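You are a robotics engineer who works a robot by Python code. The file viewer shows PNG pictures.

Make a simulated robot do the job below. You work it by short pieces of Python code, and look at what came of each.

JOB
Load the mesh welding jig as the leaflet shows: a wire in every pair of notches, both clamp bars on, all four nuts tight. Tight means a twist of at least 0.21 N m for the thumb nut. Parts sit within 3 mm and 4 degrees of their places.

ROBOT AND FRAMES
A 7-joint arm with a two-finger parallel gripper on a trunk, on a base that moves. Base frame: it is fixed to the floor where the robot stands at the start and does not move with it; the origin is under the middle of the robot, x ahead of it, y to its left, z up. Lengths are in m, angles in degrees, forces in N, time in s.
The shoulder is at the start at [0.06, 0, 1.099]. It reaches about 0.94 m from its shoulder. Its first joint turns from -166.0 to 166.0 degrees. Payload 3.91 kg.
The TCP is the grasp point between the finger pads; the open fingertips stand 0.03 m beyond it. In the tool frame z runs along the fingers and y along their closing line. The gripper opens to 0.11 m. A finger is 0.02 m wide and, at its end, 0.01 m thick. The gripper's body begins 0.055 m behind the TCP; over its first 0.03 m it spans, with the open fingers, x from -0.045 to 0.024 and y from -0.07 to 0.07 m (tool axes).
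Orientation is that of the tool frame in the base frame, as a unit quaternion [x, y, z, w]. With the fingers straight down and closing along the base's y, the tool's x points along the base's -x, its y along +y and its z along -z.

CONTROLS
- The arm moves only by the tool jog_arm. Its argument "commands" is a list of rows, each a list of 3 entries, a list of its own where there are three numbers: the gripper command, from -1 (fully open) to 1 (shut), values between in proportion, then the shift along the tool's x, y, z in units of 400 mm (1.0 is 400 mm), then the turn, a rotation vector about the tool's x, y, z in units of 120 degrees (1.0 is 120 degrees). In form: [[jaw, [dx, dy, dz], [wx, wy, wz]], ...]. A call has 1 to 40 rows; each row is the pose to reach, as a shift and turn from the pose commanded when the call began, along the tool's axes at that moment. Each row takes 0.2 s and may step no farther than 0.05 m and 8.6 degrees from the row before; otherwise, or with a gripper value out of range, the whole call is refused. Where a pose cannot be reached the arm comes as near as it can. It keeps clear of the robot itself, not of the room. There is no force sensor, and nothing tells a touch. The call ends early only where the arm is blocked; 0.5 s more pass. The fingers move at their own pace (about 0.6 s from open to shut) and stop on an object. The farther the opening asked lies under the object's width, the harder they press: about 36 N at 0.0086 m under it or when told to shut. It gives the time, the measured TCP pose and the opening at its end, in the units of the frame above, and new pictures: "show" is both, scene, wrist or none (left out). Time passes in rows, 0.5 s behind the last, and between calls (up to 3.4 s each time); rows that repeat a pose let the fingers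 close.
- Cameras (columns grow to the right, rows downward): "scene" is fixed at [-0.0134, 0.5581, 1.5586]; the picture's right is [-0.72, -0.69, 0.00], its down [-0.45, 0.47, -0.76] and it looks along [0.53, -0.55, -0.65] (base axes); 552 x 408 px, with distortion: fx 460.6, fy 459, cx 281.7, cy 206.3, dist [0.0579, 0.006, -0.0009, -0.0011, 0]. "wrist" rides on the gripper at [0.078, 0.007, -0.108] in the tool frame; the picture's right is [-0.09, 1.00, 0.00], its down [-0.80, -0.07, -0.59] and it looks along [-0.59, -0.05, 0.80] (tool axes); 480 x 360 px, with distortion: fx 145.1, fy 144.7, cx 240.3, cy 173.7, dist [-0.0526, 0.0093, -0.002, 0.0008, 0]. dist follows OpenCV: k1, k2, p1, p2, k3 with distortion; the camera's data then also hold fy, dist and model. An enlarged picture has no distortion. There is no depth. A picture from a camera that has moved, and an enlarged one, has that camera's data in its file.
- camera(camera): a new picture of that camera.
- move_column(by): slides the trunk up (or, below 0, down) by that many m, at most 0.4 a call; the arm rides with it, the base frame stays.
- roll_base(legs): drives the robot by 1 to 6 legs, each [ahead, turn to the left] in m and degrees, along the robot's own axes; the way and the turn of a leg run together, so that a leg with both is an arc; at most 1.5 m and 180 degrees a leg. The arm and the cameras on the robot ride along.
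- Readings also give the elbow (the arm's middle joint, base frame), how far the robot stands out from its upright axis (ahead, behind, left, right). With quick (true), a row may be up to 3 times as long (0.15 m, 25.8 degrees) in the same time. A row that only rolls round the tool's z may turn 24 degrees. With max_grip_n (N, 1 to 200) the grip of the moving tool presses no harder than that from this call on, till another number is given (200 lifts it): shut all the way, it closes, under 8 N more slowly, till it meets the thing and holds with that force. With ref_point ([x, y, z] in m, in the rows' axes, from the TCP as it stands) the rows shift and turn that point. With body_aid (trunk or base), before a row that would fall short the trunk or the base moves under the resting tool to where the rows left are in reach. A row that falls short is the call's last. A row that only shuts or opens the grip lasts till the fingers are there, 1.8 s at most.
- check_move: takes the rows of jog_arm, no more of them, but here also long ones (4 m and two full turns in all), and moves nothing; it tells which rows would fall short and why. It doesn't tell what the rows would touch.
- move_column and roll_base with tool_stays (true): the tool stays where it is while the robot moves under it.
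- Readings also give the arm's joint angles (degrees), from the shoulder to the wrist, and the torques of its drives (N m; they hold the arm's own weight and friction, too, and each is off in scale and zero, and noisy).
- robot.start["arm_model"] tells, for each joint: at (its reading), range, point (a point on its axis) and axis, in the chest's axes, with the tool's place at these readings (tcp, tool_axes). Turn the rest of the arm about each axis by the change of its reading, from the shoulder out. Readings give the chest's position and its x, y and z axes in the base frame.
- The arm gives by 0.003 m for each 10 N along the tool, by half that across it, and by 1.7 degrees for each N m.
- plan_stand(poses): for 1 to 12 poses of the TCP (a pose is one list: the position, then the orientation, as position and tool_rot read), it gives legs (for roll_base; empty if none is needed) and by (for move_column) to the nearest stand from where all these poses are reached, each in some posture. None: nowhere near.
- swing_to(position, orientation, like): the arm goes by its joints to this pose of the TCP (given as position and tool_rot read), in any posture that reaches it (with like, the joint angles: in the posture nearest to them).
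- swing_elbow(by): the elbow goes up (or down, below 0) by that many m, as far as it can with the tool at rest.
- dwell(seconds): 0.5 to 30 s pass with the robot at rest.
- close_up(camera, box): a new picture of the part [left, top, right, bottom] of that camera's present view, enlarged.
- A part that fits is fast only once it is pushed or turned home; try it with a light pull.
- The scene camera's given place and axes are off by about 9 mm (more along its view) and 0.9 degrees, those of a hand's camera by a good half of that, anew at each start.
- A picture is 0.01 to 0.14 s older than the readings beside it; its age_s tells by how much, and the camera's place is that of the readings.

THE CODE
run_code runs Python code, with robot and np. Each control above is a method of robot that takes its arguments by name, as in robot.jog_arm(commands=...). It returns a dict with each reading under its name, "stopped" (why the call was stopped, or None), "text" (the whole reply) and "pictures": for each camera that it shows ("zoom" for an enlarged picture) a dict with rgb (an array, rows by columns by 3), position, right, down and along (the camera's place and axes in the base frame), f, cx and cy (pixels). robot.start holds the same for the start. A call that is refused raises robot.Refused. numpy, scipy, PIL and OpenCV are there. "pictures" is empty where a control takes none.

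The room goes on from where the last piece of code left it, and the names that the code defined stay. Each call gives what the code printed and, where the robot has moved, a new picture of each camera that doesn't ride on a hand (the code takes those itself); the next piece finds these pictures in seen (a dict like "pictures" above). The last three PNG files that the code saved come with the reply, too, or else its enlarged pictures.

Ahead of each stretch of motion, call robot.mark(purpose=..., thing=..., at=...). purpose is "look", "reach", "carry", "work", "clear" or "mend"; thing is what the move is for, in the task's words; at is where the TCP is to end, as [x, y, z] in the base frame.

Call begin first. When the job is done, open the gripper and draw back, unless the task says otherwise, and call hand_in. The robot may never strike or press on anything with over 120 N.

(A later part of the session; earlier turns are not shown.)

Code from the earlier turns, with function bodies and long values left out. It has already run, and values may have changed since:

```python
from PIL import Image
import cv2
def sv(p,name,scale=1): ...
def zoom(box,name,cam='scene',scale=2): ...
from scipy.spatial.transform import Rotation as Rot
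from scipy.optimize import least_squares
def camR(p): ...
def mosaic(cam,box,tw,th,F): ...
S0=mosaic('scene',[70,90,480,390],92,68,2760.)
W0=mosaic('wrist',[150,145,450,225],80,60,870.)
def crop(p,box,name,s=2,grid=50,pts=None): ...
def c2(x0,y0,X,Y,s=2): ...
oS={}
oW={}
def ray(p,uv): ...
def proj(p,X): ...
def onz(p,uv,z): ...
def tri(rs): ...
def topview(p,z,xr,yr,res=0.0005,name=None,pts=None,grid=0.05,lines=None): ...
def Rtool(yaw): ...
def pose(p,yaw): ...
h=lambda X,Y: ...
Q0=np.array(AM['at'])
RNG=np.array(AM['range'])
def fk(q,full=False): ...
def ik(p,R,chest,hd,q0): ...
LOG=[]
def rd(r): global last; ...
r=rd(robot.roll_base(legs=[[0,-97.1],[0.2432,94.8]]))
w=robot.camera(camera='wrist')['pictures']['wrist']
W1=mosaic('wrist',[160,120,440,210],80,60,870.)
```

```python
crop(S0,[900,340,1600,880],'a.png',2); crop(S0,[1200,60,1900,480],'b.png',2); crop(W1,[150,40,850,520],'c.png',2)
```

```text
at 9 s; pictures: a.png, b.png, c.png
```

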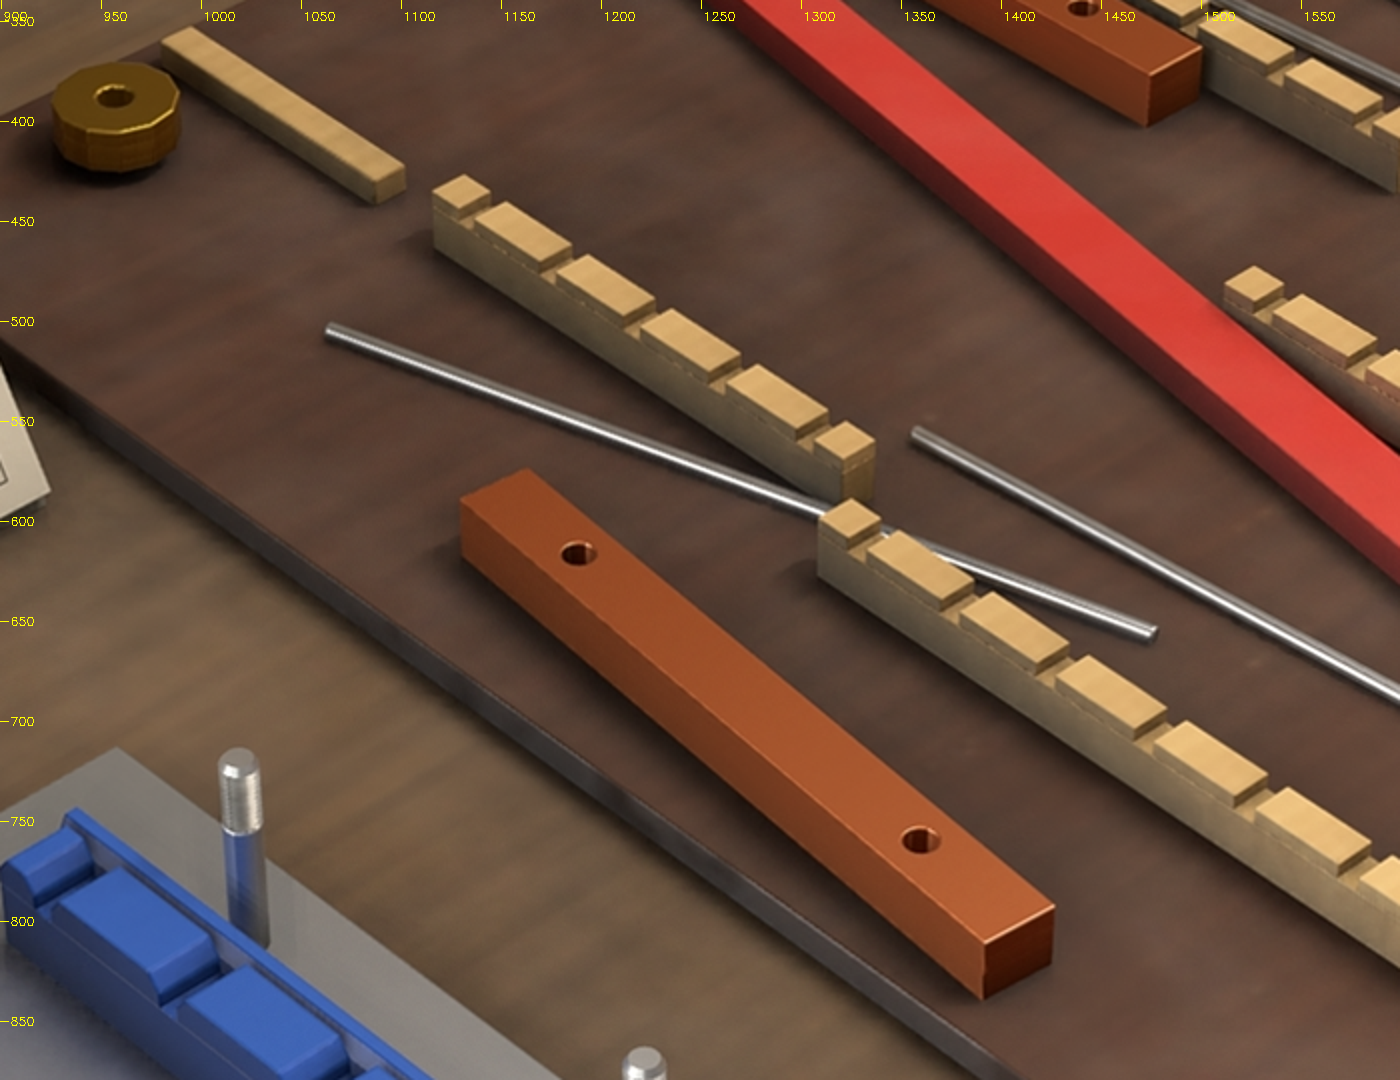

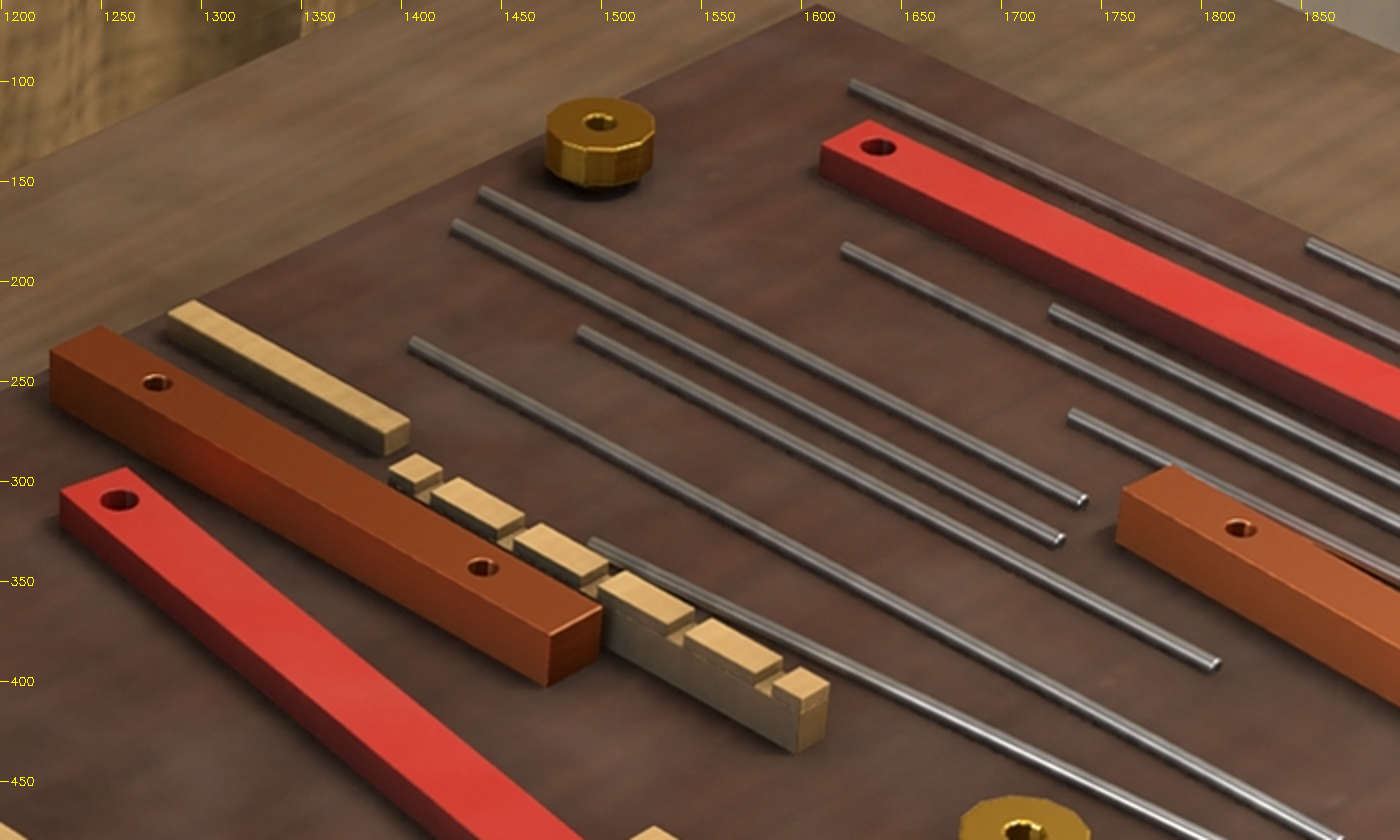

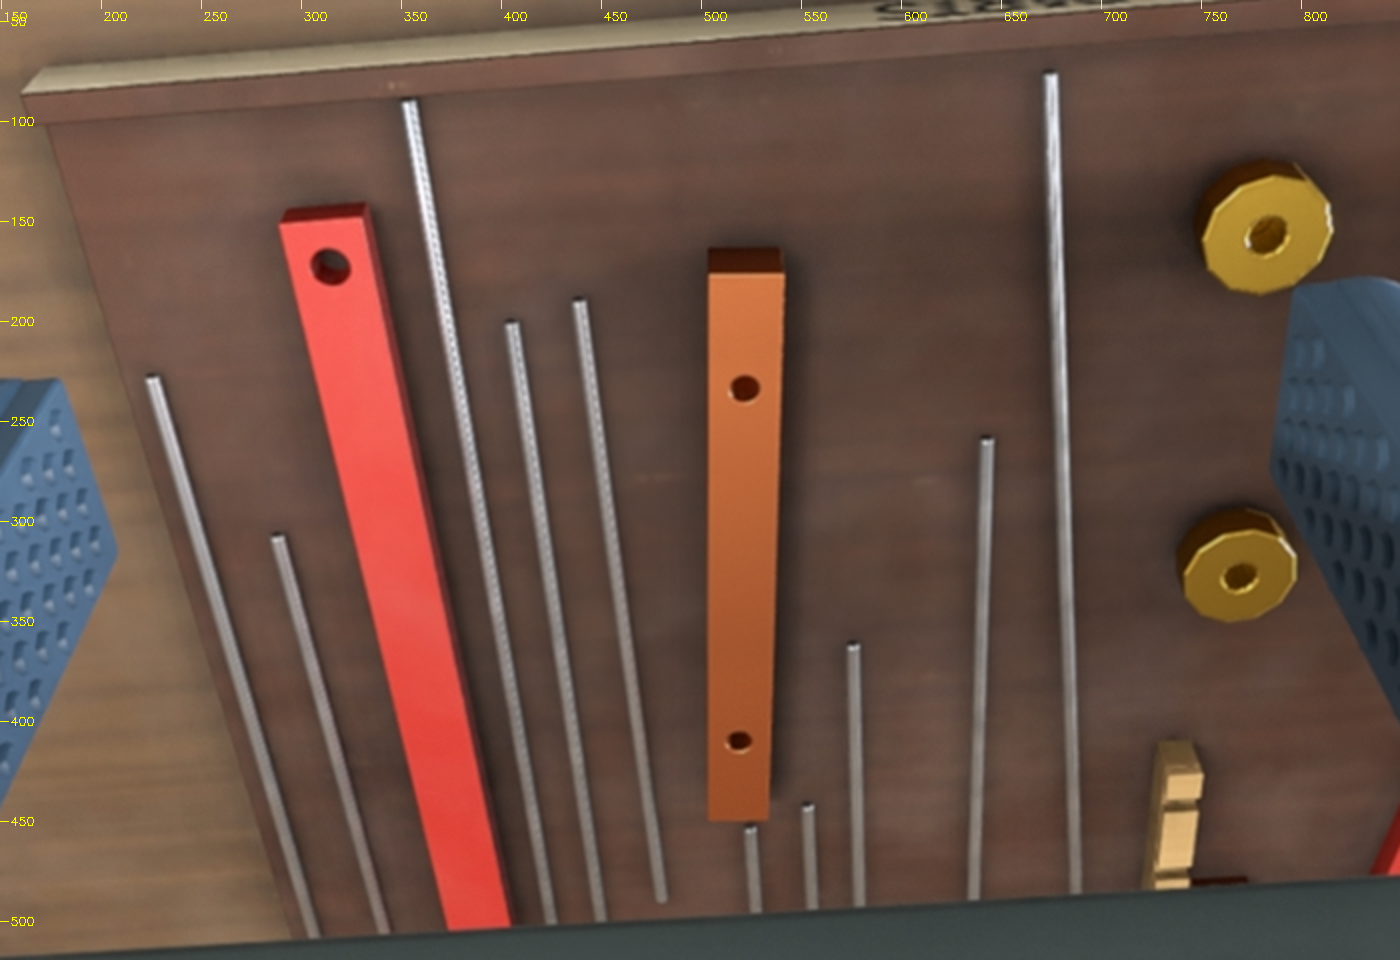

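```python
crop(W1,[850,20,1400,480],'a.png',2); crop(W1,[1280,0,1779,480],'b.png',2)
```

```text
at 9 s; pictures: a.png, b.png
```

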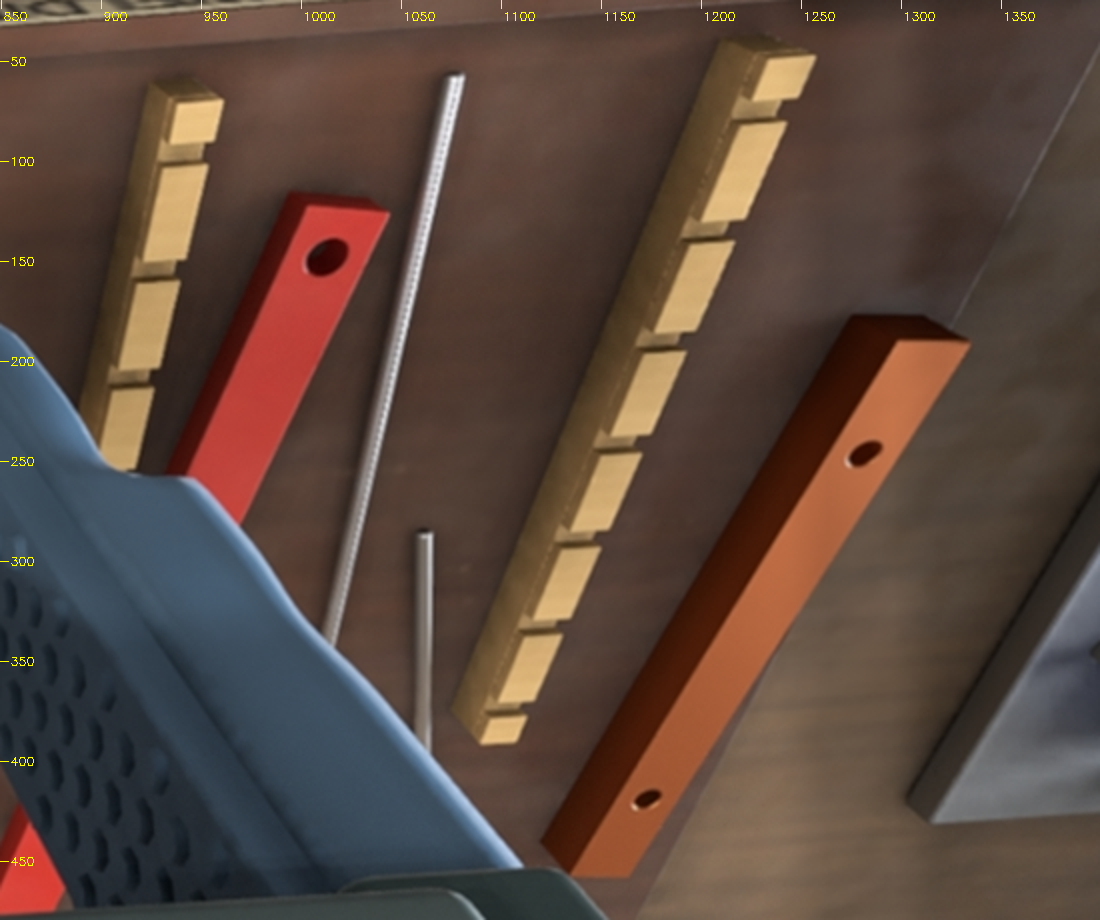

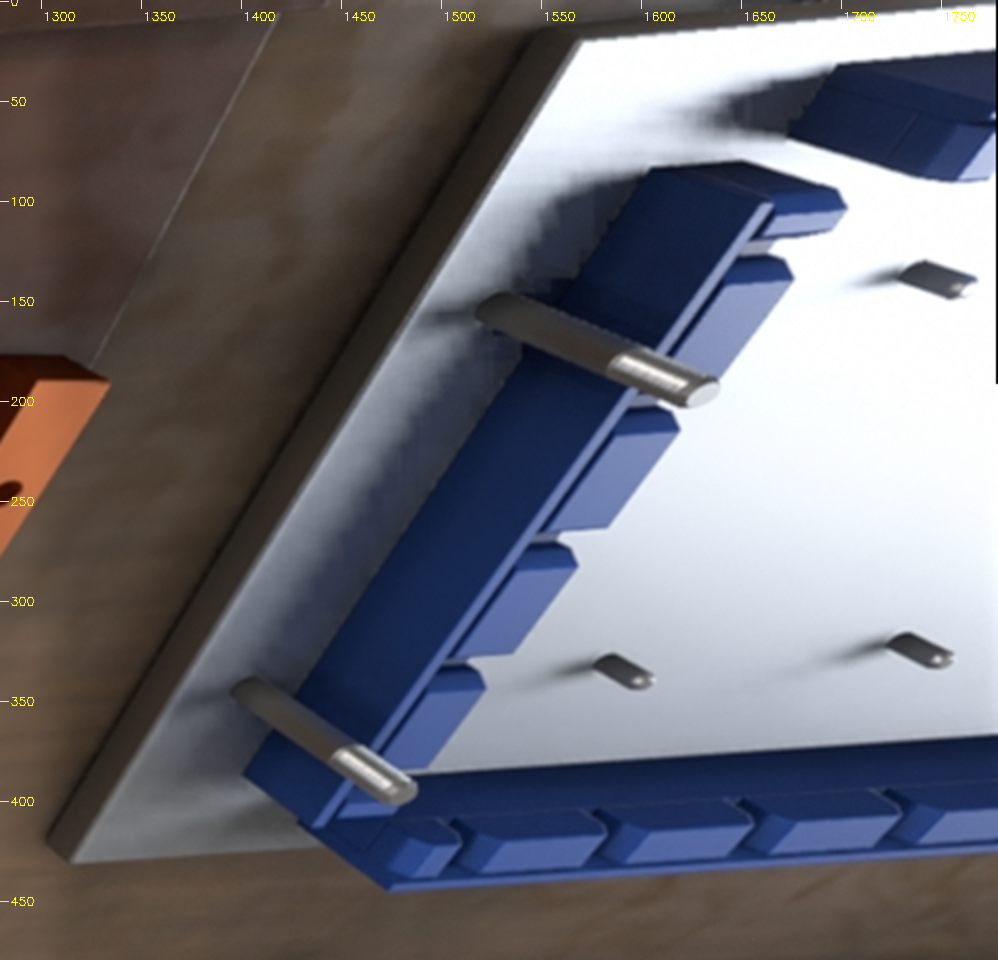

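```python
F0=mosaic('wrist',[130,135,350,205],80,60,870.)
print(F0['cx'],F0['cy'],F0['rgb'].shape)
def toolpose(r): 
    return np.array(r['position']),Rot.from_quat(r['tool_rot']).as_matrix()
p,Rt=toolpose(last)
pts=[proj(F0,p+Rt@np.array([a,b,0.03])) for a in(-0.01,0.01) for b in (-0.0549,0.0549)]; print(np.array(pts))
crop(F0,[80,60,430,400],'a.png',3,pts=pts); crop(F0,[900,20,1250,400],'b.png',3,pts=pts)
```

```text
684.1392161577303 239.88471238140986 (436, 1361, 3)
[[405.3124 201.1135]
 [985.6954 157.9588]
 [374.2655 108.2115]
 [999.4524  58.1797]]
at 9 s; pictures: a.png, b.png
```

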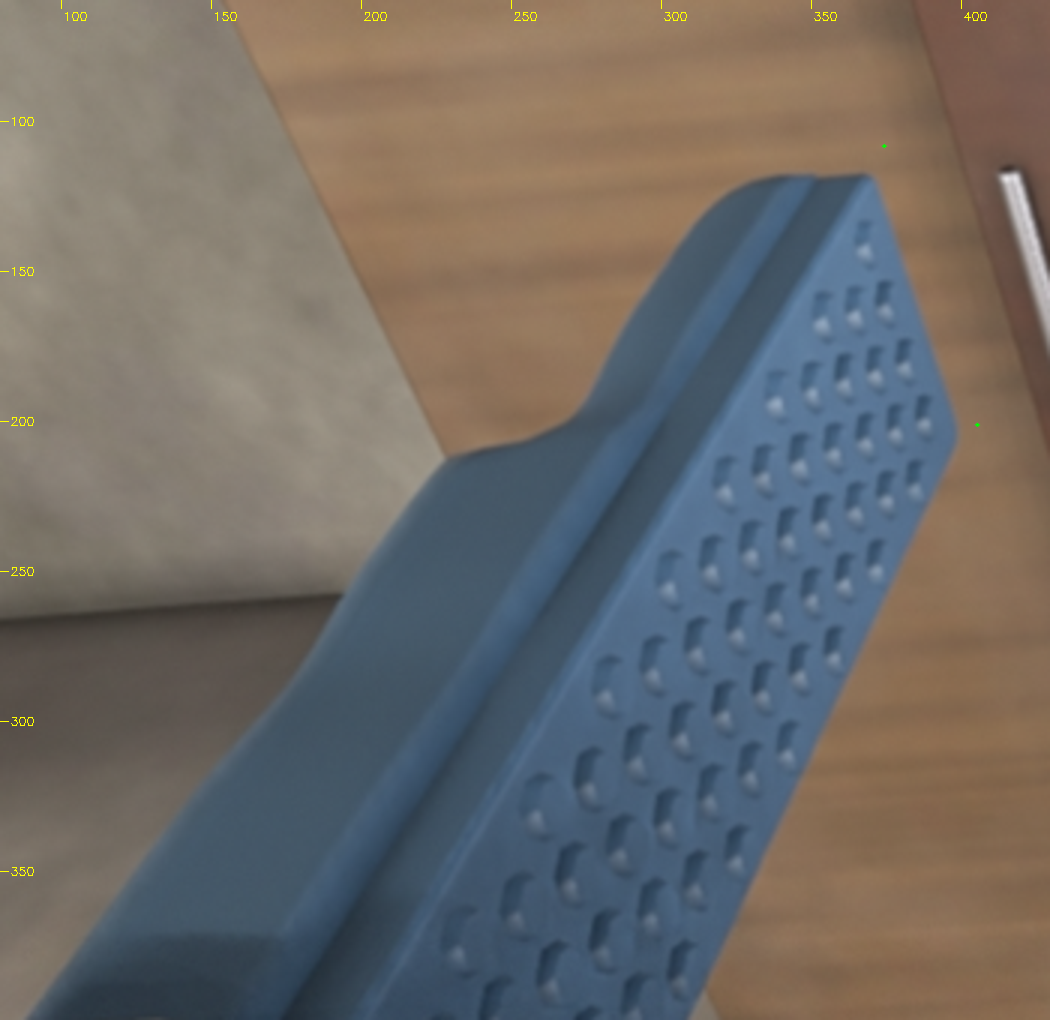

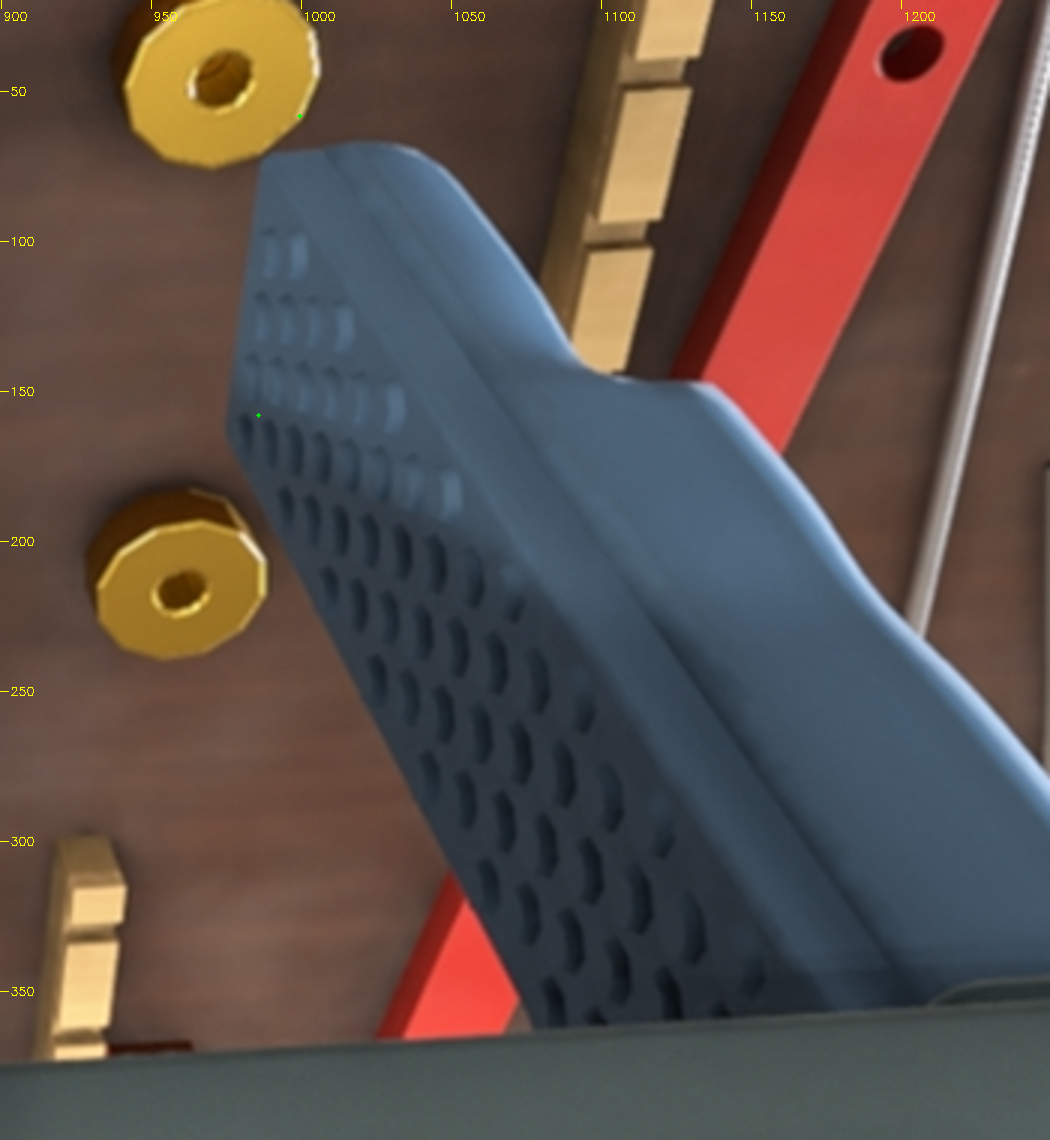

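```python
for n,q in dict(nut3=(115,96),c1F=(578,553),c1N=(921,839),waF=(328,330),waN=(1154,632),wbF=(914,433),kAf=(850,521),kBf=(463,193),kBn=(844,442),kCf=(1254,284)).items(): oS[n]=c2(900,340,*q)
for n,q in dict(nut4=(600,122),c2F=(157,382),c2N=(482,567),r1F=(119,499),r2F=(878,147),w3F=(591,543),w4F=(412,343),w5F=(581,331),w5N=(1217,663),w6F=(454,226),w6N=(1061,540),w7F=(482,192),w7N=(1083,499),w8F=(1072,414),w9F=(845,248),w10F=(1052,311),w11F=(852,86),w12F=(1310,244),c3F=(1240,528),kDn=(801,685),kDf=(415,468)).items(): oS[n]=c2(1200,60,*q)
for n,q in dict(r2N=(982,668),w8N=(774,757),w9N=(801,719),w11N=(768,509),w12N=(992,560),lipR=(1297,656)).items(): oS[n]=c2(1700,60,*q)
for n,q in dict(kAn=(340,830),kCn=(745,551)).items(): oS[n]=c2(1480,400,*q)
oW['kAn']=c2(200,100,1308,177); oW['kCn']=c2(200,100,845,191)
oW1={}
for n,q in dict(nut1=(1267,235),nut2=(1240,576),r2N=(330,267),c3N=(744,388),c3F=(739,741),w3N=(1050,70),w4N=(987,436),w5N=(853,643),w6N=(808,804),w7N=(751,825),w8N=(579,297),w9N=(512,320),w10N=(409,98),w11N=(277,534),w12N=(152,374),kDn=(1185,786),lipR=(21,94)).items(): oW1[n]=c2(150,40,*q)
for n,q in dict(r1N=(325,257),wbN=(455,73),waN=(425,530),c1N=(863,454),c1F=(647,799),kAn=(784,78),kAf=(504,730),kCn=(196,121)).items(): oW1[n]=c2(850,20,*q)
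for n,q in dict(sRN=(703,393),sRF=(401,791),pRN=(964,289),pRF=(643,681),pMF=(941,659),cRN=(581,41),cRF=(73,862)).items(): oW1[n]=c2(1280,0,*q)
FT=[(F0,(1,-1),c2(80,60,874,174,3),0.1098),(F0,(-1,-1),c2(80,60,959,437,3),0.1098),(F0,(1,1),c2(900,20,260,153,3),0.1098),(F0,(-1,1),c2(900,20,225,430,3),0.1098)]
W0['r']=robot.start; W1['r']=last
VIEWS={'W0':(W0,oW),'W1':(W1,oW1)}
def T4(R,p):
    T=np.eye(4);T[:3,:3]=R;T[:3,3]=p;return T
def orth(R):
    u,_,vt=np.linalg.svd(R);return u@vt
def camT(p): return T4(orth(camR(p)),p['position'])
def dT(v): return T4(Rot.from_rotvec(v[3:]).as_matrix(),v[:3])
def Hnom():
    Rs=[];ps=[]
    for p in HS:
        t,Rt=toolpose(p['r']); Rs.append(Rt.T@camR(p))
    Rm=orth(np.mean(Rs,0))
    for p in HS:
        t,_=toolpose(p['r']); Rt=orth(camR(p))@Rm.T; ps.append(Rt.T@(p['position']-t))
    return T4(Rm,np.mean(ps,0))
HS=[W0,W1]; HN=Hnom(); print(HN)
def pj(T,p,X):
    c=(np.asarray(X)-T[:3,3])@T[:3,:3]; return np.stack([c[...,0]/c[...,2]*p['f']+p['cx'],c[...,1]/c[...,2]*p['f']+p['cy']],-1)
LEVEL=[['pLN','pMN','pRN','pLF','pMF','pRF'],['sLN','sLF','sRN','sRF'],['cLN','cLF','cRN','cRF'],['c1N','c1F','c2N','c2F','c3N','c3F'],['r1N','r1F','r2N','r2F'],['nut1','nut2','nut3','nut4'],['kAn','kAf','kBn','kBf','kCn','kCf','kDn','kDf'],[w+e for w in 'wa wb w3 w4 w5 w6 w7 w8 w9 w10 w11 w12'.split() for e in 'NF']]
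LM={}
def BA(sp=0.0006,sr=0.0012,verbose=True):
    global CS,CH,LM,HN,PADA,VT
    HN=Hnom()
    names=sorted(set(oS)|{n for v,o in VIEWS.values() for n in o}); ix={n:i for i,n in enumerate(names)}
    X0=[]
    for n in names:
        if n in LM: X0.append(LM[n]); continue
        rs=([ray(S0,oS[n])] if n in oS else [])+[ray(v,o[n]) for v,o in VIEWS.values() if n in o]
        X0.append(tri(rs)[0] if len(rs)>1 else rs[0][0]+rs[0][1]*(0.83-rs[0][0][2])/rs[0][1][2])
    nv=len(VIEWS); TS=camT(S0); TV=[camT(v)@np.linalg.inv(HN) for v,o in VIEWS.values()]
    iS=[ix[n] for n in oS]; uS=np.array(list(oS.values()))
    iV=[[ix[n] for n in o] for v,o in VIEWS.values()]; uV=[np.array(list(o.values())) for v,o in VIEWS.values()]
    wS=np.array([2.0 if n[0]=='w' else 1.0 for n in oS])[:,None]; wV=[np.array([2.0 if n[0]=='w' else 1.0 for n in o])[:,None] for v,o in VIEWS.values()]
    lv=[[ix[n] for n in g if n in ix] for g in LEVEL]
    def f(x,parts=False):
        cs,ch,a=x[:6],x[6:12],x[12]; dv=x[13:13+6*nv].reshape(nv,6); X=x[13+6*nv:].reshape(-1,3)
        H=HN@dT(ch); out=[((pj(TS@dT(cs),S0,X[iS])-uS)/0.7/wS).ravel()]
        for k,(v,o) in enumerate(VIEWS.values()):
            out.append(((pj(TV[k]@dT(dv[k])@H,v,X[iV[k]])-uV[k])/0.7/wV[k]).ravel())
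        out.append(np.concatenate([(pj(H,v,np.array([s[0]*a,s[1]*g/2,0.03]))-uv)/1.5 for v,s,uv,g in FT]))
        out.append(np.concatenate([(X[g,2]-X[g,2].mean())/0.0002 for g in lv]))
        out.append(np.r_[cs[:3]/0.008,cs[3:]/0.012,ch[:3]/0.004,ch[3:]/0.007,(dv[:,:3]/sp).ravel(),(dv[:,3:]/sr).ravel()])
        return out if parts else np.concatenate(out)
    x0=np.r_[np.zeros(12),0.009,np.zeros(6*nv),np.ravel(X0)]
    s=least_squares(f,x0,x_scale=1e-3,loss='soft_l1',f_scale=2.0); x=s.x
    cov=np.linalg.pinv(s.jac.T@s.jac); sd=np.sqrt(np.diag(cov))
    CS=TS@dT(x[:6]); CH=HN@dT(x[6:12]); PADA=x[12]; LM.update({n:x[13+6*nv:].reshape(-1,3)[i] for n,i in ix.items()})
    VT={k:TV[i]@dT(x[13+6*i:19+6*i]) for i,k in enumerate(VIEWS)}
    if verbose:
        print('rms',[round(float(np.sqrt(np.mean(o**2))),2) for o in f(x,True)])
        print('scene',x[:3]*1000,np.degrees(x[3:6])); print('hand',x[6:9]*1000,np.degrees(x[9:12]),'sd',sd[6:9]*1000,np.degrees(sd[9:12]),'a',x[12])
        for i,k in enumerate(VIEWS): print(k,x[13+6*i:16+6*i]*1000,np.degrees(x[16+6*i:19+6*i]))
        o=f(x,True)
        for k,(nm,oo) in enumerate([('S',oS)]+[(kk,v[1]) for kk,v in VIEWS.items()]):
            e=np.linalg.norm(o[k].reshape(-1,2),axis=1); print(nm,'outliers',[(n,round(float(v),1)) for n,v in zip(oo,e) if v>2.5])
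    return {n:sd[13+6*nv:].reshape(-1,3)[i] for n,i in ix.items()}
sd=BA()
for n in LM: print(n,LM[n],np.round(sd[n]*1000,1))
```

```text
[[-0.087  -0.8008 -0.5926  0.0783]
 [ 0.9962 -0.0707 -0.0508  0.0073]
 [-0.0012 -0.5948  0.8039 -0.1086]
 [ 0.      0.      0.      1.    ]]
rms [0.3, 0.49, 0.53, 0.25, 0.18, 0.51]
scene [  2.8263 -11.441    1.0813] [-0.0997 -0.3153 -0.6978]
hand [-0.0118 -0.7709 -1.8415] [ 0.0865  0.2043 -0.1166] sd [0.3476 0.3421 0.406 ] [0.1102 0.1074 0.1053] a 0.009485617124359056
W0 [-0.1921  0.3228  0.0371] [ 0.0404 -0.0155  0.0316]
W1 [ 0.196  -0.2896 -0.0005] [-0.0402  0.0158 -0.0437]
S outliers []
W0 outliers []
W1 outliers []
c1F [ 0.6436 -0.0804  0.842 ] [2.2 1.6 1.8]
c1N [ 0.5308 -0.0648  0.842 ] [1.7 1.5 1.8]
c2F [ 0.8216 -0.3179  0.842 ] [2.9 1.6 1.8]
c2N [ 0.7076 -0.3122  0.842 ] [2.4 1.4 1.8]
c3F [ 0.5894 -0.4552  0.842 ] [1.9 1.1 1.8]
c3N [ 0.4759 -0.4418  0.842 ] [1.4 0.9 1.8]
cLF [0.6884 0.3979 0.8291] [3.  3.6 1.9]
cLN [0.4471 0.4054 0.829 ] [2.2 3.5 1.9]
cRF [0.6765 0.02   0.8292] [2.4 2.  1.9]
cRN [0.4346 0.0273 0.8291] [1.5 1.8 1.9]
kAf [ 0.611  -0.129   0.8419] [2.  1.4 1.8]
kAn [ 0.4294 -0.1203  0.8419] [1.3 1.2 1.8]
kBf [ 0.7564 -0.1542  0.8418] [2.7 1.7 1.8]
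kBn [ 0.6304 -0.1478  0.8418] [2.1 1.4 1.8]
kCf [ 0.6054 -0.2549  0.8418] [2.  1.2 1.8]
kCn [ 0.4232 -0.2461  0.8418] [1.2 0.8 1.8]
kDf [ 0.7489 -0.3339  0.8418] [2.6 1.5 1.8]
kDn [ 0.6224 -0.3276  0.8419] [2.  1.  1.8]
lipR [ 0.3845 -0.5967  0.8348] [1.2 1.5 2. ]
nut1 [ 0.4509 -0.3161  0.8425] [1.3 0.7 1.8]
nut2 [ 0.5486 -0.3164  0.8424] [1.7 0.9 1.8]
nut3 [ 0.8418 -0.1234  0.8425] [3.1 1.9 1.8]
nut4 [ 0.83   -0.498   0.8425] [3.  2.  1.8]
pLF [0.6212 0.2866 0.8397] [2.5 3.1 1.9]
pLN [0.5077 0.2903 0.8398] [2.1 3.  1.9]
pMF [0.6187 0.2106 0.8396] [2.4 2.7 1.9]
pMN [0.5049 0.2142 0.8398] [2.  2.6 1.9]
pRF [0.6163 0.1347 0.8397] [2.3 2.4 1.9]
pRN [0.5025 0.1382 0.8397] [1.9 2.3 1.9]
r1F [ 0.797  -0.2793  0.8358] [2.8 1.7 1.9]
r1N [ 0.4628 -0.2069  0.8358] [1.3 0.9 1.8]
r2F [ 0.7755 -0.5503  0.8358] [2.7 2.  1.9]
r2N [ 0.4342 -0.5374  0.8359] [1.3 1.1 1.8]
sLF [0.6243 0.3812 0.877 ] [2.7 3.5 1.8]
sLN [0.5103 0.385  0.8771] [2.3 3.4 1.7]
sRF [0.6127 0.04   0.8769] [2.2 2.  1.7]
sRN [0.4992 0.044  0.877 ] [1.7 1.9 1.7]
w10F [ 0.6964 -0.5243  0.8288] [2.5 2.  1.9]
w10N [ 0.3984 -0.5109  0.8288] [1.3 1.2 1.9]
w11F [ 0.8098 -0.583   0.8288] [3.1 2.4 1.9]
w11N [ 0.5121 -0.5729  0.8288] [1.7 1.5 1.9]
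w12F [ 0.6689 -0.6009  0.8288] [2.5 2.2 1.9]
w12N [ 0.4607 -0.5916  0.8288] [1.5 1.5 1.9]
w3F [ 0.7089 -0.3548  0.8288] [2.5 1.7 1.9]
w3N [ 0.4107 -0.3641  0.8288] [1.2 0.8 1.9]
w4F [ 0.8036 -0.3941  0.8288] [3.  2.  1.9]
w4N [ 0.5056 -0.3807  0.8288] [1.6 0.9 1.9]
w5F [ 0.7766 -0.4296  0.8288] [2.9 1.9 1.9]
w5N [ 0.5687 -0.4202  0.8288] [1.9 1.1 1.9]
w6F [ 0.8361 -0.4468  0.8288] [3.1 2.1 1.9]
w6N [ 0.6282 -0.4378  0.8288] [2.1 1.3 1.9]
w7F [ 0.843  -0.4658  0.8288] [3.2 2.2 1.9]
w7N [ 0.6352 -0.4562  0.8288] [2.2 1.3 1.9]
w8F [ 0.6617 -0.4869  0.8288] [2.4 1.8 1.9]
w8N [ 0.4532 -0.4801  0.8288] [1.4 1.1 1.9]
w9F [ 0.755  -0.5116  0.8288] [2.8 2.1 1.9]
w9N [ 0.4571 -0.4979  0.8289] [1.4 1.1 1.9]
waF [ 0.7527 -0.1084  0.8288] [2.8 1.9 1.9]
waN [ 0.5502 -0.1587  0.8288] [1.8 1.3 1.9]
wbF [ 0.6332 -0.1736  0.8288] [2.2 1.6 1.9]
wbN [ 0.4248 -0.1833  0.8288] [1.3 1.  1.9]
at 9 s; pictures: none, as the robot has not moved
```

```python
def withT(p,T):
    q=dict(p); q['position']=T[:3,3].copy(); q['right']=T[:3,0].copy(); q['down']=T[:3,1].copy(); q['along']=T[:3,2].copy(); return q
def jigframe():
    global JT,JYAW
    M={'pLN':(-57,76),'pMN':(-57,0),'pRN':(-57,-76),'pLF':(57,76),'pMF':(57,0),'pRF':(57,-76),'sLN':(-57,171),'sLF':(57,171),'sRN':(-57,-171),'sRF':(57,-171)}
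    A=np.array([M[n] for n in M])/1000; B=np.array([LM[n][:2] for n in M]); c=B.mean(0); B=B-c
    th=np.arctan2((A[:,0]*B[:,1]-A[:,1]*B[:,0]).sum(),(A*B).sum()); JYAW=np.degrees(th)
    JT=T4(Rot.from_euler('z',th).as_matrix(),[c[0],c[1],np.mean([LM[n][2] for n in('cLN','cLF','cRN','cRF')])])
    return {n:np.round(toJ(LM[n])*1000,2) for n in list(M)+['cLN','cLF','cRN','cRF']}
def toJ(X): return (np.asarray(X)-JT[:3,3])@JT[:3,:3]
def frJ(u): return np.asarray(u)@JT[:3,:3].T+JT[:3,3]
print(jigframe(),JT,JYAW)
SC=withT(S0,CS)
def planeview(p,o,ex,ey,xr,yr,res,name=None,tick=0.005,pts=None):
    """picture of the plane o+x*ex+y*ey; x to the right, y up"""
    xs=np.arange(xr[0],xr[1],res); ys=np.arange(yr[1],yr[0],-res)
    Pp=np.asarray(o)+xs[None,:,None]*np.asarray(ex)+ys[:,None,None]*np.asarray(ey)
    uv=proj(p,Pp).astype(np.float32); a=cv2.remap(p['rgb'],uv[...,0],uv[...,1],cv2.INTER_CUBIC)
    b=a.copy()
    if tick:
        for x in np.arange(np.ceil(xr[0]/tick)*tick,xr[1],tick):
            c=int(round((x-xr[0])/res)); cv2.line(b,(c,0),(c,8),(255,255,0),1); cv2.putText(b,'%d'%round(x*1000),(c-10,20),0,0.35,(255,255,0),1)
        for y in np.arange(np.ceil(yr[0]/tick)*tick,yr[1],tick):
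            c=int(round((yr[1]-y)/res)); cv2.line(b,(0,c),(8,c),(255,255,0),1); cv2.putText(b,'%d'%round(y*1000),(10,c+4),0,0.35,(255,255,0),1)
    if pts is not None:
        for q in pts: cv2.circle(b,(int(round((q[0]-xr[0])/res*16)),int(round((yr[1]-q[1])/res*16))),28,(0,255,0),-1,cv2.LINE_AA,4)
    if name: Image.fromarray(b).save(name)
    return a,b
zp=JT[2,3]
for nm,q in dict(Rwall_near_bot=c2(740,690,1028,681),Far_in_R_bot=c2(740,690,287,245),R_in_far_bot=c2(740,690,327,243),Near_out_R_bot=c2(740,690,1003,820),Near_out_L_bot=c2(60,1150,1118,790),L_out_N_bot=c2(60,1150,894,805),L_in_N_bot=c2(60,1150,1006,726),L_wallin_bot=c2(60,1150,924,784),Far_in_L_bot=c2(60,700,448,927)).items(): print(nm,np.round(toJ(onz(SC,q,zp))*1000,1))
```

```text
{'pLN': array([-56.65,  76.01,  10.69]), 'pMN': array([-56.92,  -0.15,  10.69]), 'pRN': array([-56.77, -76.19,  10.64]), 'pLF': array([56.92, 76.04, 10.6 ]), 'pMF': array([56.94,  0.  , 10.49]), 'pRF': array([ 57.09, -75.96,  10.63]), 'sLN': array([-57.18, 170.73,  48.04]), 'sLF': array([ 56.91, 170.69,  47.92]), 'sRN': array([ -56.96, -170.46,   47.94]), 'sRF': array([  56.62, -170.71,   47.81]), 'cLN': array([-120.98,  189.02,   -0.07]), 'cLF': array([120.39, 189.5 ,  -0.  ]), 'cRN': array([-121.03, -189.23,   -0.04]), 'cRF': array([ 120.97, -188.53,    0.11])} [[ 0.9995  0.0331  0.      0.5618]
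 [-0.0331  0.9995 -0.      0.2125]
 [-0.      0.      1.      0.8291]
 [ 0.      0.      0.      1.    ]] -1.8950484295031422
Rwall_near_bot [ -89.6 -155.6    0. ]
Far_in_R_bot [  94.6 -129.6    0. ]
R_in_far_bot [  89.6 -135.7    0. ]
Near_out_R_bot [-110.6 -129.5    0. ]
Near_out_L_bot [-110.6  129.9    0. ]
L_out_N_bot [-89.5 155.9   0. ]
L_in_N_bot [-89.4 136.1  -0. ]
L_wallin_bot [-89.5 150.6   0. ]
Far_in_L_bot [ 94.3 129.8   0. ]
at 9 s; pictures: none, as the robot has not moved
```

```python
ju,jv,jw=JT[:3,0],JT[:3,1],JT[:3,2]
_,a=planeview(SC,frJ([0.0945,0,0]),-jv,jw,(-0.135,0.005),(-0.003,0.04),0.0001)
_,b=planeview(SC,frJ([0,-0.1358,0]),-ju,jw,(-0.095,0.045),(-0.003,0.04),0.0001)
Image.fromarray(np.vstack([a,b[:,:a.shape[1]]])).save('a.png')
_,a=planeview(SC,frJ([-0.0895,0,0]),-jv,jw,(-0.165,-0.125),(-0.003,0.04),0.00008)
_,b=planeview(SC,frJ([0,0.1298,0]),-ju,jw,(0.085,0.125),(-0.003,0.04),0.00008)
_,c=planeview(SC,frJ([-0.0895,0,0]),-jv,jw,(0.125,0.165),(-0.003,0.04),0.00008)
Image.fromarray(np.hstack([a,b,c])).save('b.png')
_,a=planeview(SC,LM['wbN'],[0,-1,0],[1,0,0],(-0.04,0.08),(-0.02,0.06),0.0001,'c.png')
```

```text
at 9 s; pictures: a.png, b.png, c.png
```

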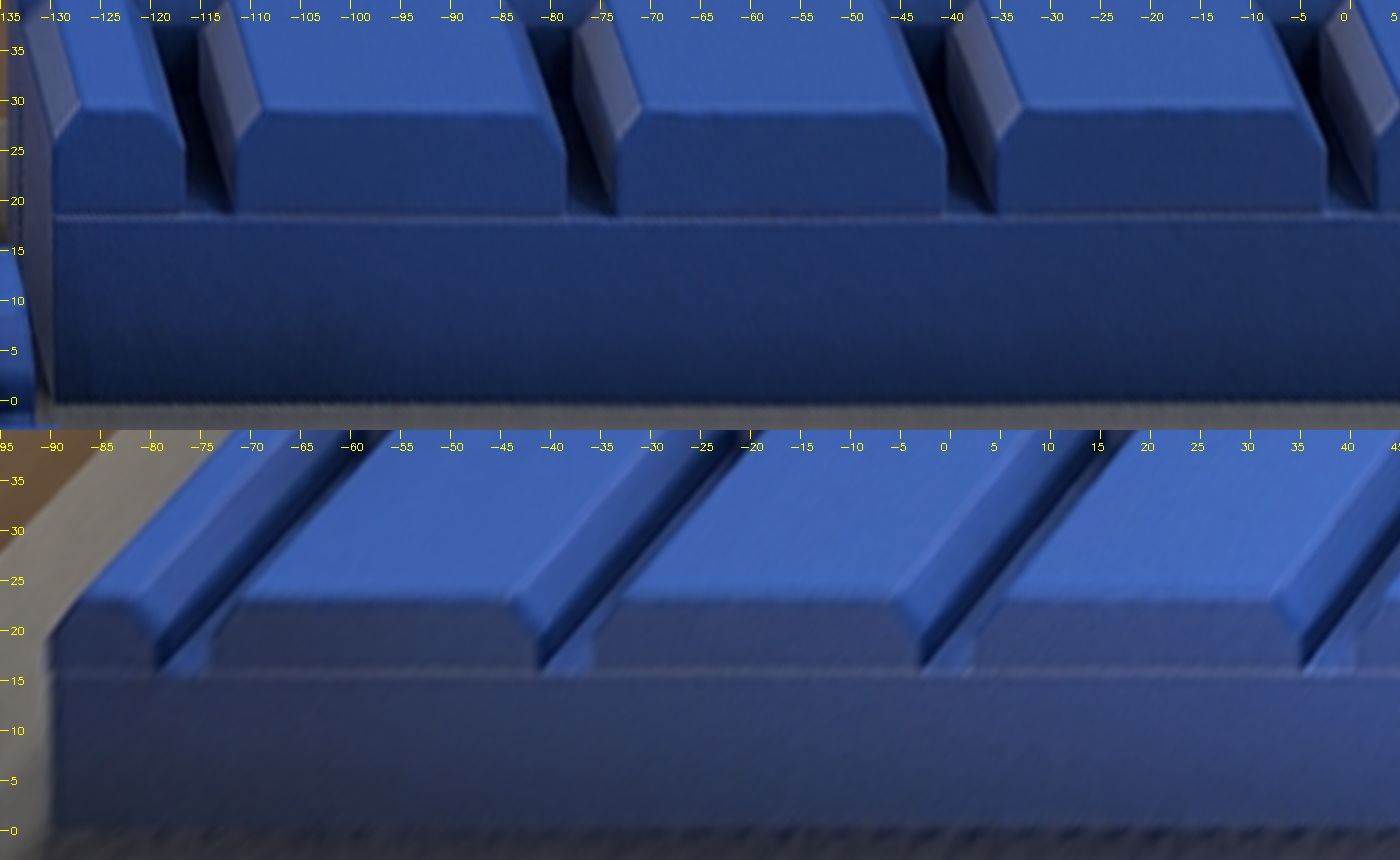

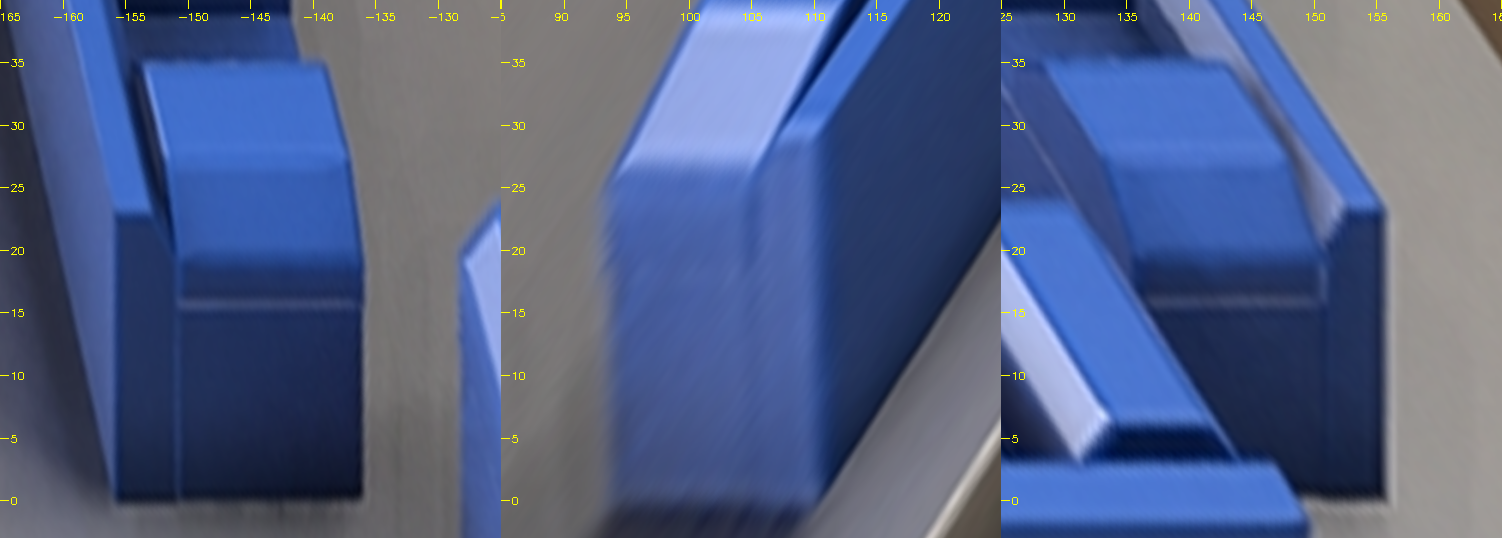

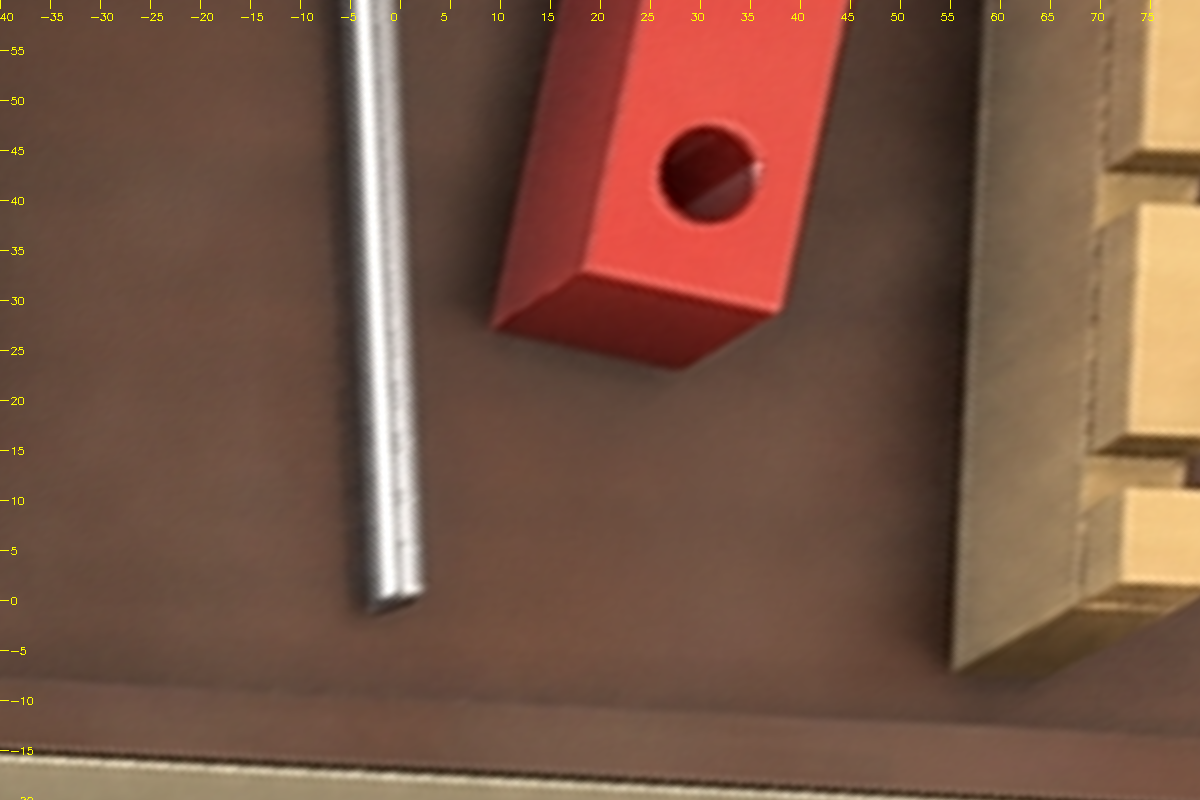

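```python
def jaw(w): return float(np.clip(1-2*w/0.11,-1,1))
CMD=T4(Rtool(-2.38).as_matrix(),[0.3467,-0.4398,1.1142]); CYAW=-2.38; CJAW=-1.0
def meas(w): return camT(w)@np.linalg.inv(HN)
def yawof(T): return np.degrees(np.arctan2(-T[1,0],-T[0,0]))
def roundpath(P,rad):
    P=[np.array(p,float) for p in P]; out=[P[0]]
    for i in range(1,len(P)-1):
        a,b=P[i-1]-P[i],P[i+1]-P[i]; la,lb=np.linalg.norm(a),np.linalg.norm(b)
        r=rad[i-1] if hasattr(rad,'__len__') else rad
        ra,rb=(r if hasattr(r,'__len__') else (r,r))
        ra=min(ra,la*(1 if i==1 else 0.5)); rb=min(rb,lb*(1 if i==len(P)-2 else 0.5))
        A,B=P[i]+a/la*ra,P[i]+b/lb*rb
        out+=[(1-t)**2*A+2*t*(1-t)*P[i]+t*t*B for t in np.linspace(0,1,20)]
    out.append(P[-1]); out=np.array(out)
    s=np.r_[0,np.cumsum(np.linalg.norm(np.diff(out,axis=0),axis=1))]
    S=np.linspace(0,s[-1],600); return S,np.stack([np.interp(S,s,out[:,k]) for k in range(3)],1)
def sstep(x): x=np.clip(x,0,1); return x*x*(3-2*x)
def plan(way,yaw=None,w=None,rad=0.06,vmax=0.044,v0=0.008,v1=0.006,acc=0.014,yr=(0.1,0.9),wr=(0.15,0.7),start=None):
    """rows (pos,yaw,jaw) from the commanded pose through the way points; speeds in m per row"""
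    p0,y0,j0=start if start is not None else (CMD[:3,3],CYAW,CJAW)
    y1=y0 if yaw is None else yaw; j1=j0 if w is None else jaw(w)
    S,Pp=roundpath([p0]+list(way),rad); L=S[-1]; u=S/L
    Y=y0+(y1-y0)*sstep((u-yr[0])/(yr[1]-yr[0])); J=j0+(j1-j0)*np.clip((u-wr[0])/(wr[1]-wr[0]),0,1)
    ds=S[1]; v=np.minimum(vmax,7.8/np.maximum(np.abs(np.gradient(Y,ds)),1e-9))
    tg=np.gradient(Pp,ds,axis=0); kap=np.linalg.norm(np.gradient(tg,ds,axis=0),axis=1); v=np.minimum(v,np.sqrt(0.02/np.maximum(kap,1e-6)))
    v[0]=min(v[0],v0); v[-1]=min(v[-1],v1)
    for i in range(1,len(v)): v[i]=min(v[i],np.sqrt(v[i-1]**2+2*acc*ds))
    for i in range(len(v)-2,-1,-1): v[i]=min(v[i],np.sqrt(v[i+1]**2+2*acc*0.6*ds))
    t=np.r_[0,np.cumsum(ds/(0.5*(v[1:]+v[:-1])))]; n=max(1,int(np.ceil(t[-1])))
    ss=np.interp(np.linspace(0,t[-1],n+1)[1:],t,S)
    return [(np.array([np.interp(s,S,Pp[:,k]) for k in range(3)]),float(np.interp(s,S,Y)),float(np.interp(s,S,J))) for s in ss]
TILT=np.eye(3)
def torows(rows):
    out=[]
    for p,y,j in rows:
        R=Rtool(y).as_matrix(); d=CMD[:3,:3].T@(p-CMD[:3,3])
        out.append([float(j),[float(v) for v in d/0.4],[0.0,0.0,float(-(y-CYAW)/120)]])
    return out
ERR=[]
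def run(rows,show='wrist',quiet=False,**kw):
    global CMD,CYAW,CJAW,MT,WP
    r=rd(robot.jog_arm(commands=torows(rows),show=show,**kw))
    p,y,j=rows[-1]; CMD=T4(Rtool(y).as_matrix(),p); CYAW=y; CJAW=j
    WP=r['pictures'].get('wrist') if r['pictures'] else None
    if WP is not None: MT=meas(WP); WP['r']=r; HS.append({k:WP[k] for k in('position','right','down','along','r')})
    else: MT=T4(*toolpose(r)[::-1])
    e=MT[:3,3]-p; er=np.degrees(Rot.from_matrix(MT[:3,:3]@CMD[:3,:3].T).as_rotvec()); ERR.append((p.copy(),y,e,er))
    extra={k:r[k] for k in r if k not in robot.start and k!='pictures'}
    if not quiet or r['stopped'] or extra:
        print('t',r['t'],'rows',len(rows),'pos',MT[:3,3],'yaw %.2f'%yawof(MT),'err mm',np.round(e*1000,2),'deg',np.round(er,2),'grip',r['grip_width'],'stopped',r['stopped'],extra)
        print('  q',r['joint angles'],'tq',r['joint torques'],'chest z',r['chest position'][2])
    return r
def chk(rows):
    r=robot.check_move(commands=torows(rows)); print(r['text']); return r
def partpose(a,b):
    A,B=LM[a],LM[b]; d=B-A; return (A+B)/2,np.degrees(np.arctan2(d[1],d[0]))
c,y=partpose('c3N','c3F'); print(c,y)
rows=plan([[c[0]-0.02,c[1],1.0],[c[0],c[1],0.907]],yaw=y,w=0.036,rad=0.12)
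chk(rows)
robot.mark(purpose='reach',thing='copper bar',at=[c[0],c[1],0.86])
run(rows); sv(WP,'a.png',2)
```

```text
[ 0.5326 -0.4485  0.842 ] -6.729300506227446
every row is in reach
t 11.5 rows 13 pos [ 0.5321 -0.449   0.9062] yaw -6.97 err mm [-0.49 -0.45 -0.76] deg [-0.25  0.12 -0.24] grip 0.0356 stopped None {"joints allow a turn about the tool's z of": [260.0, -190.0]}
  q [14.5, 35.4, -28.4, 119.4, 30.6, 32.3, -60.4] tq [-0.54, -18.34, -3.03, -3.25, 0.03, -0.08, 0.12] chest z 1.099
at 12 s; pictures: scene, a.png
```

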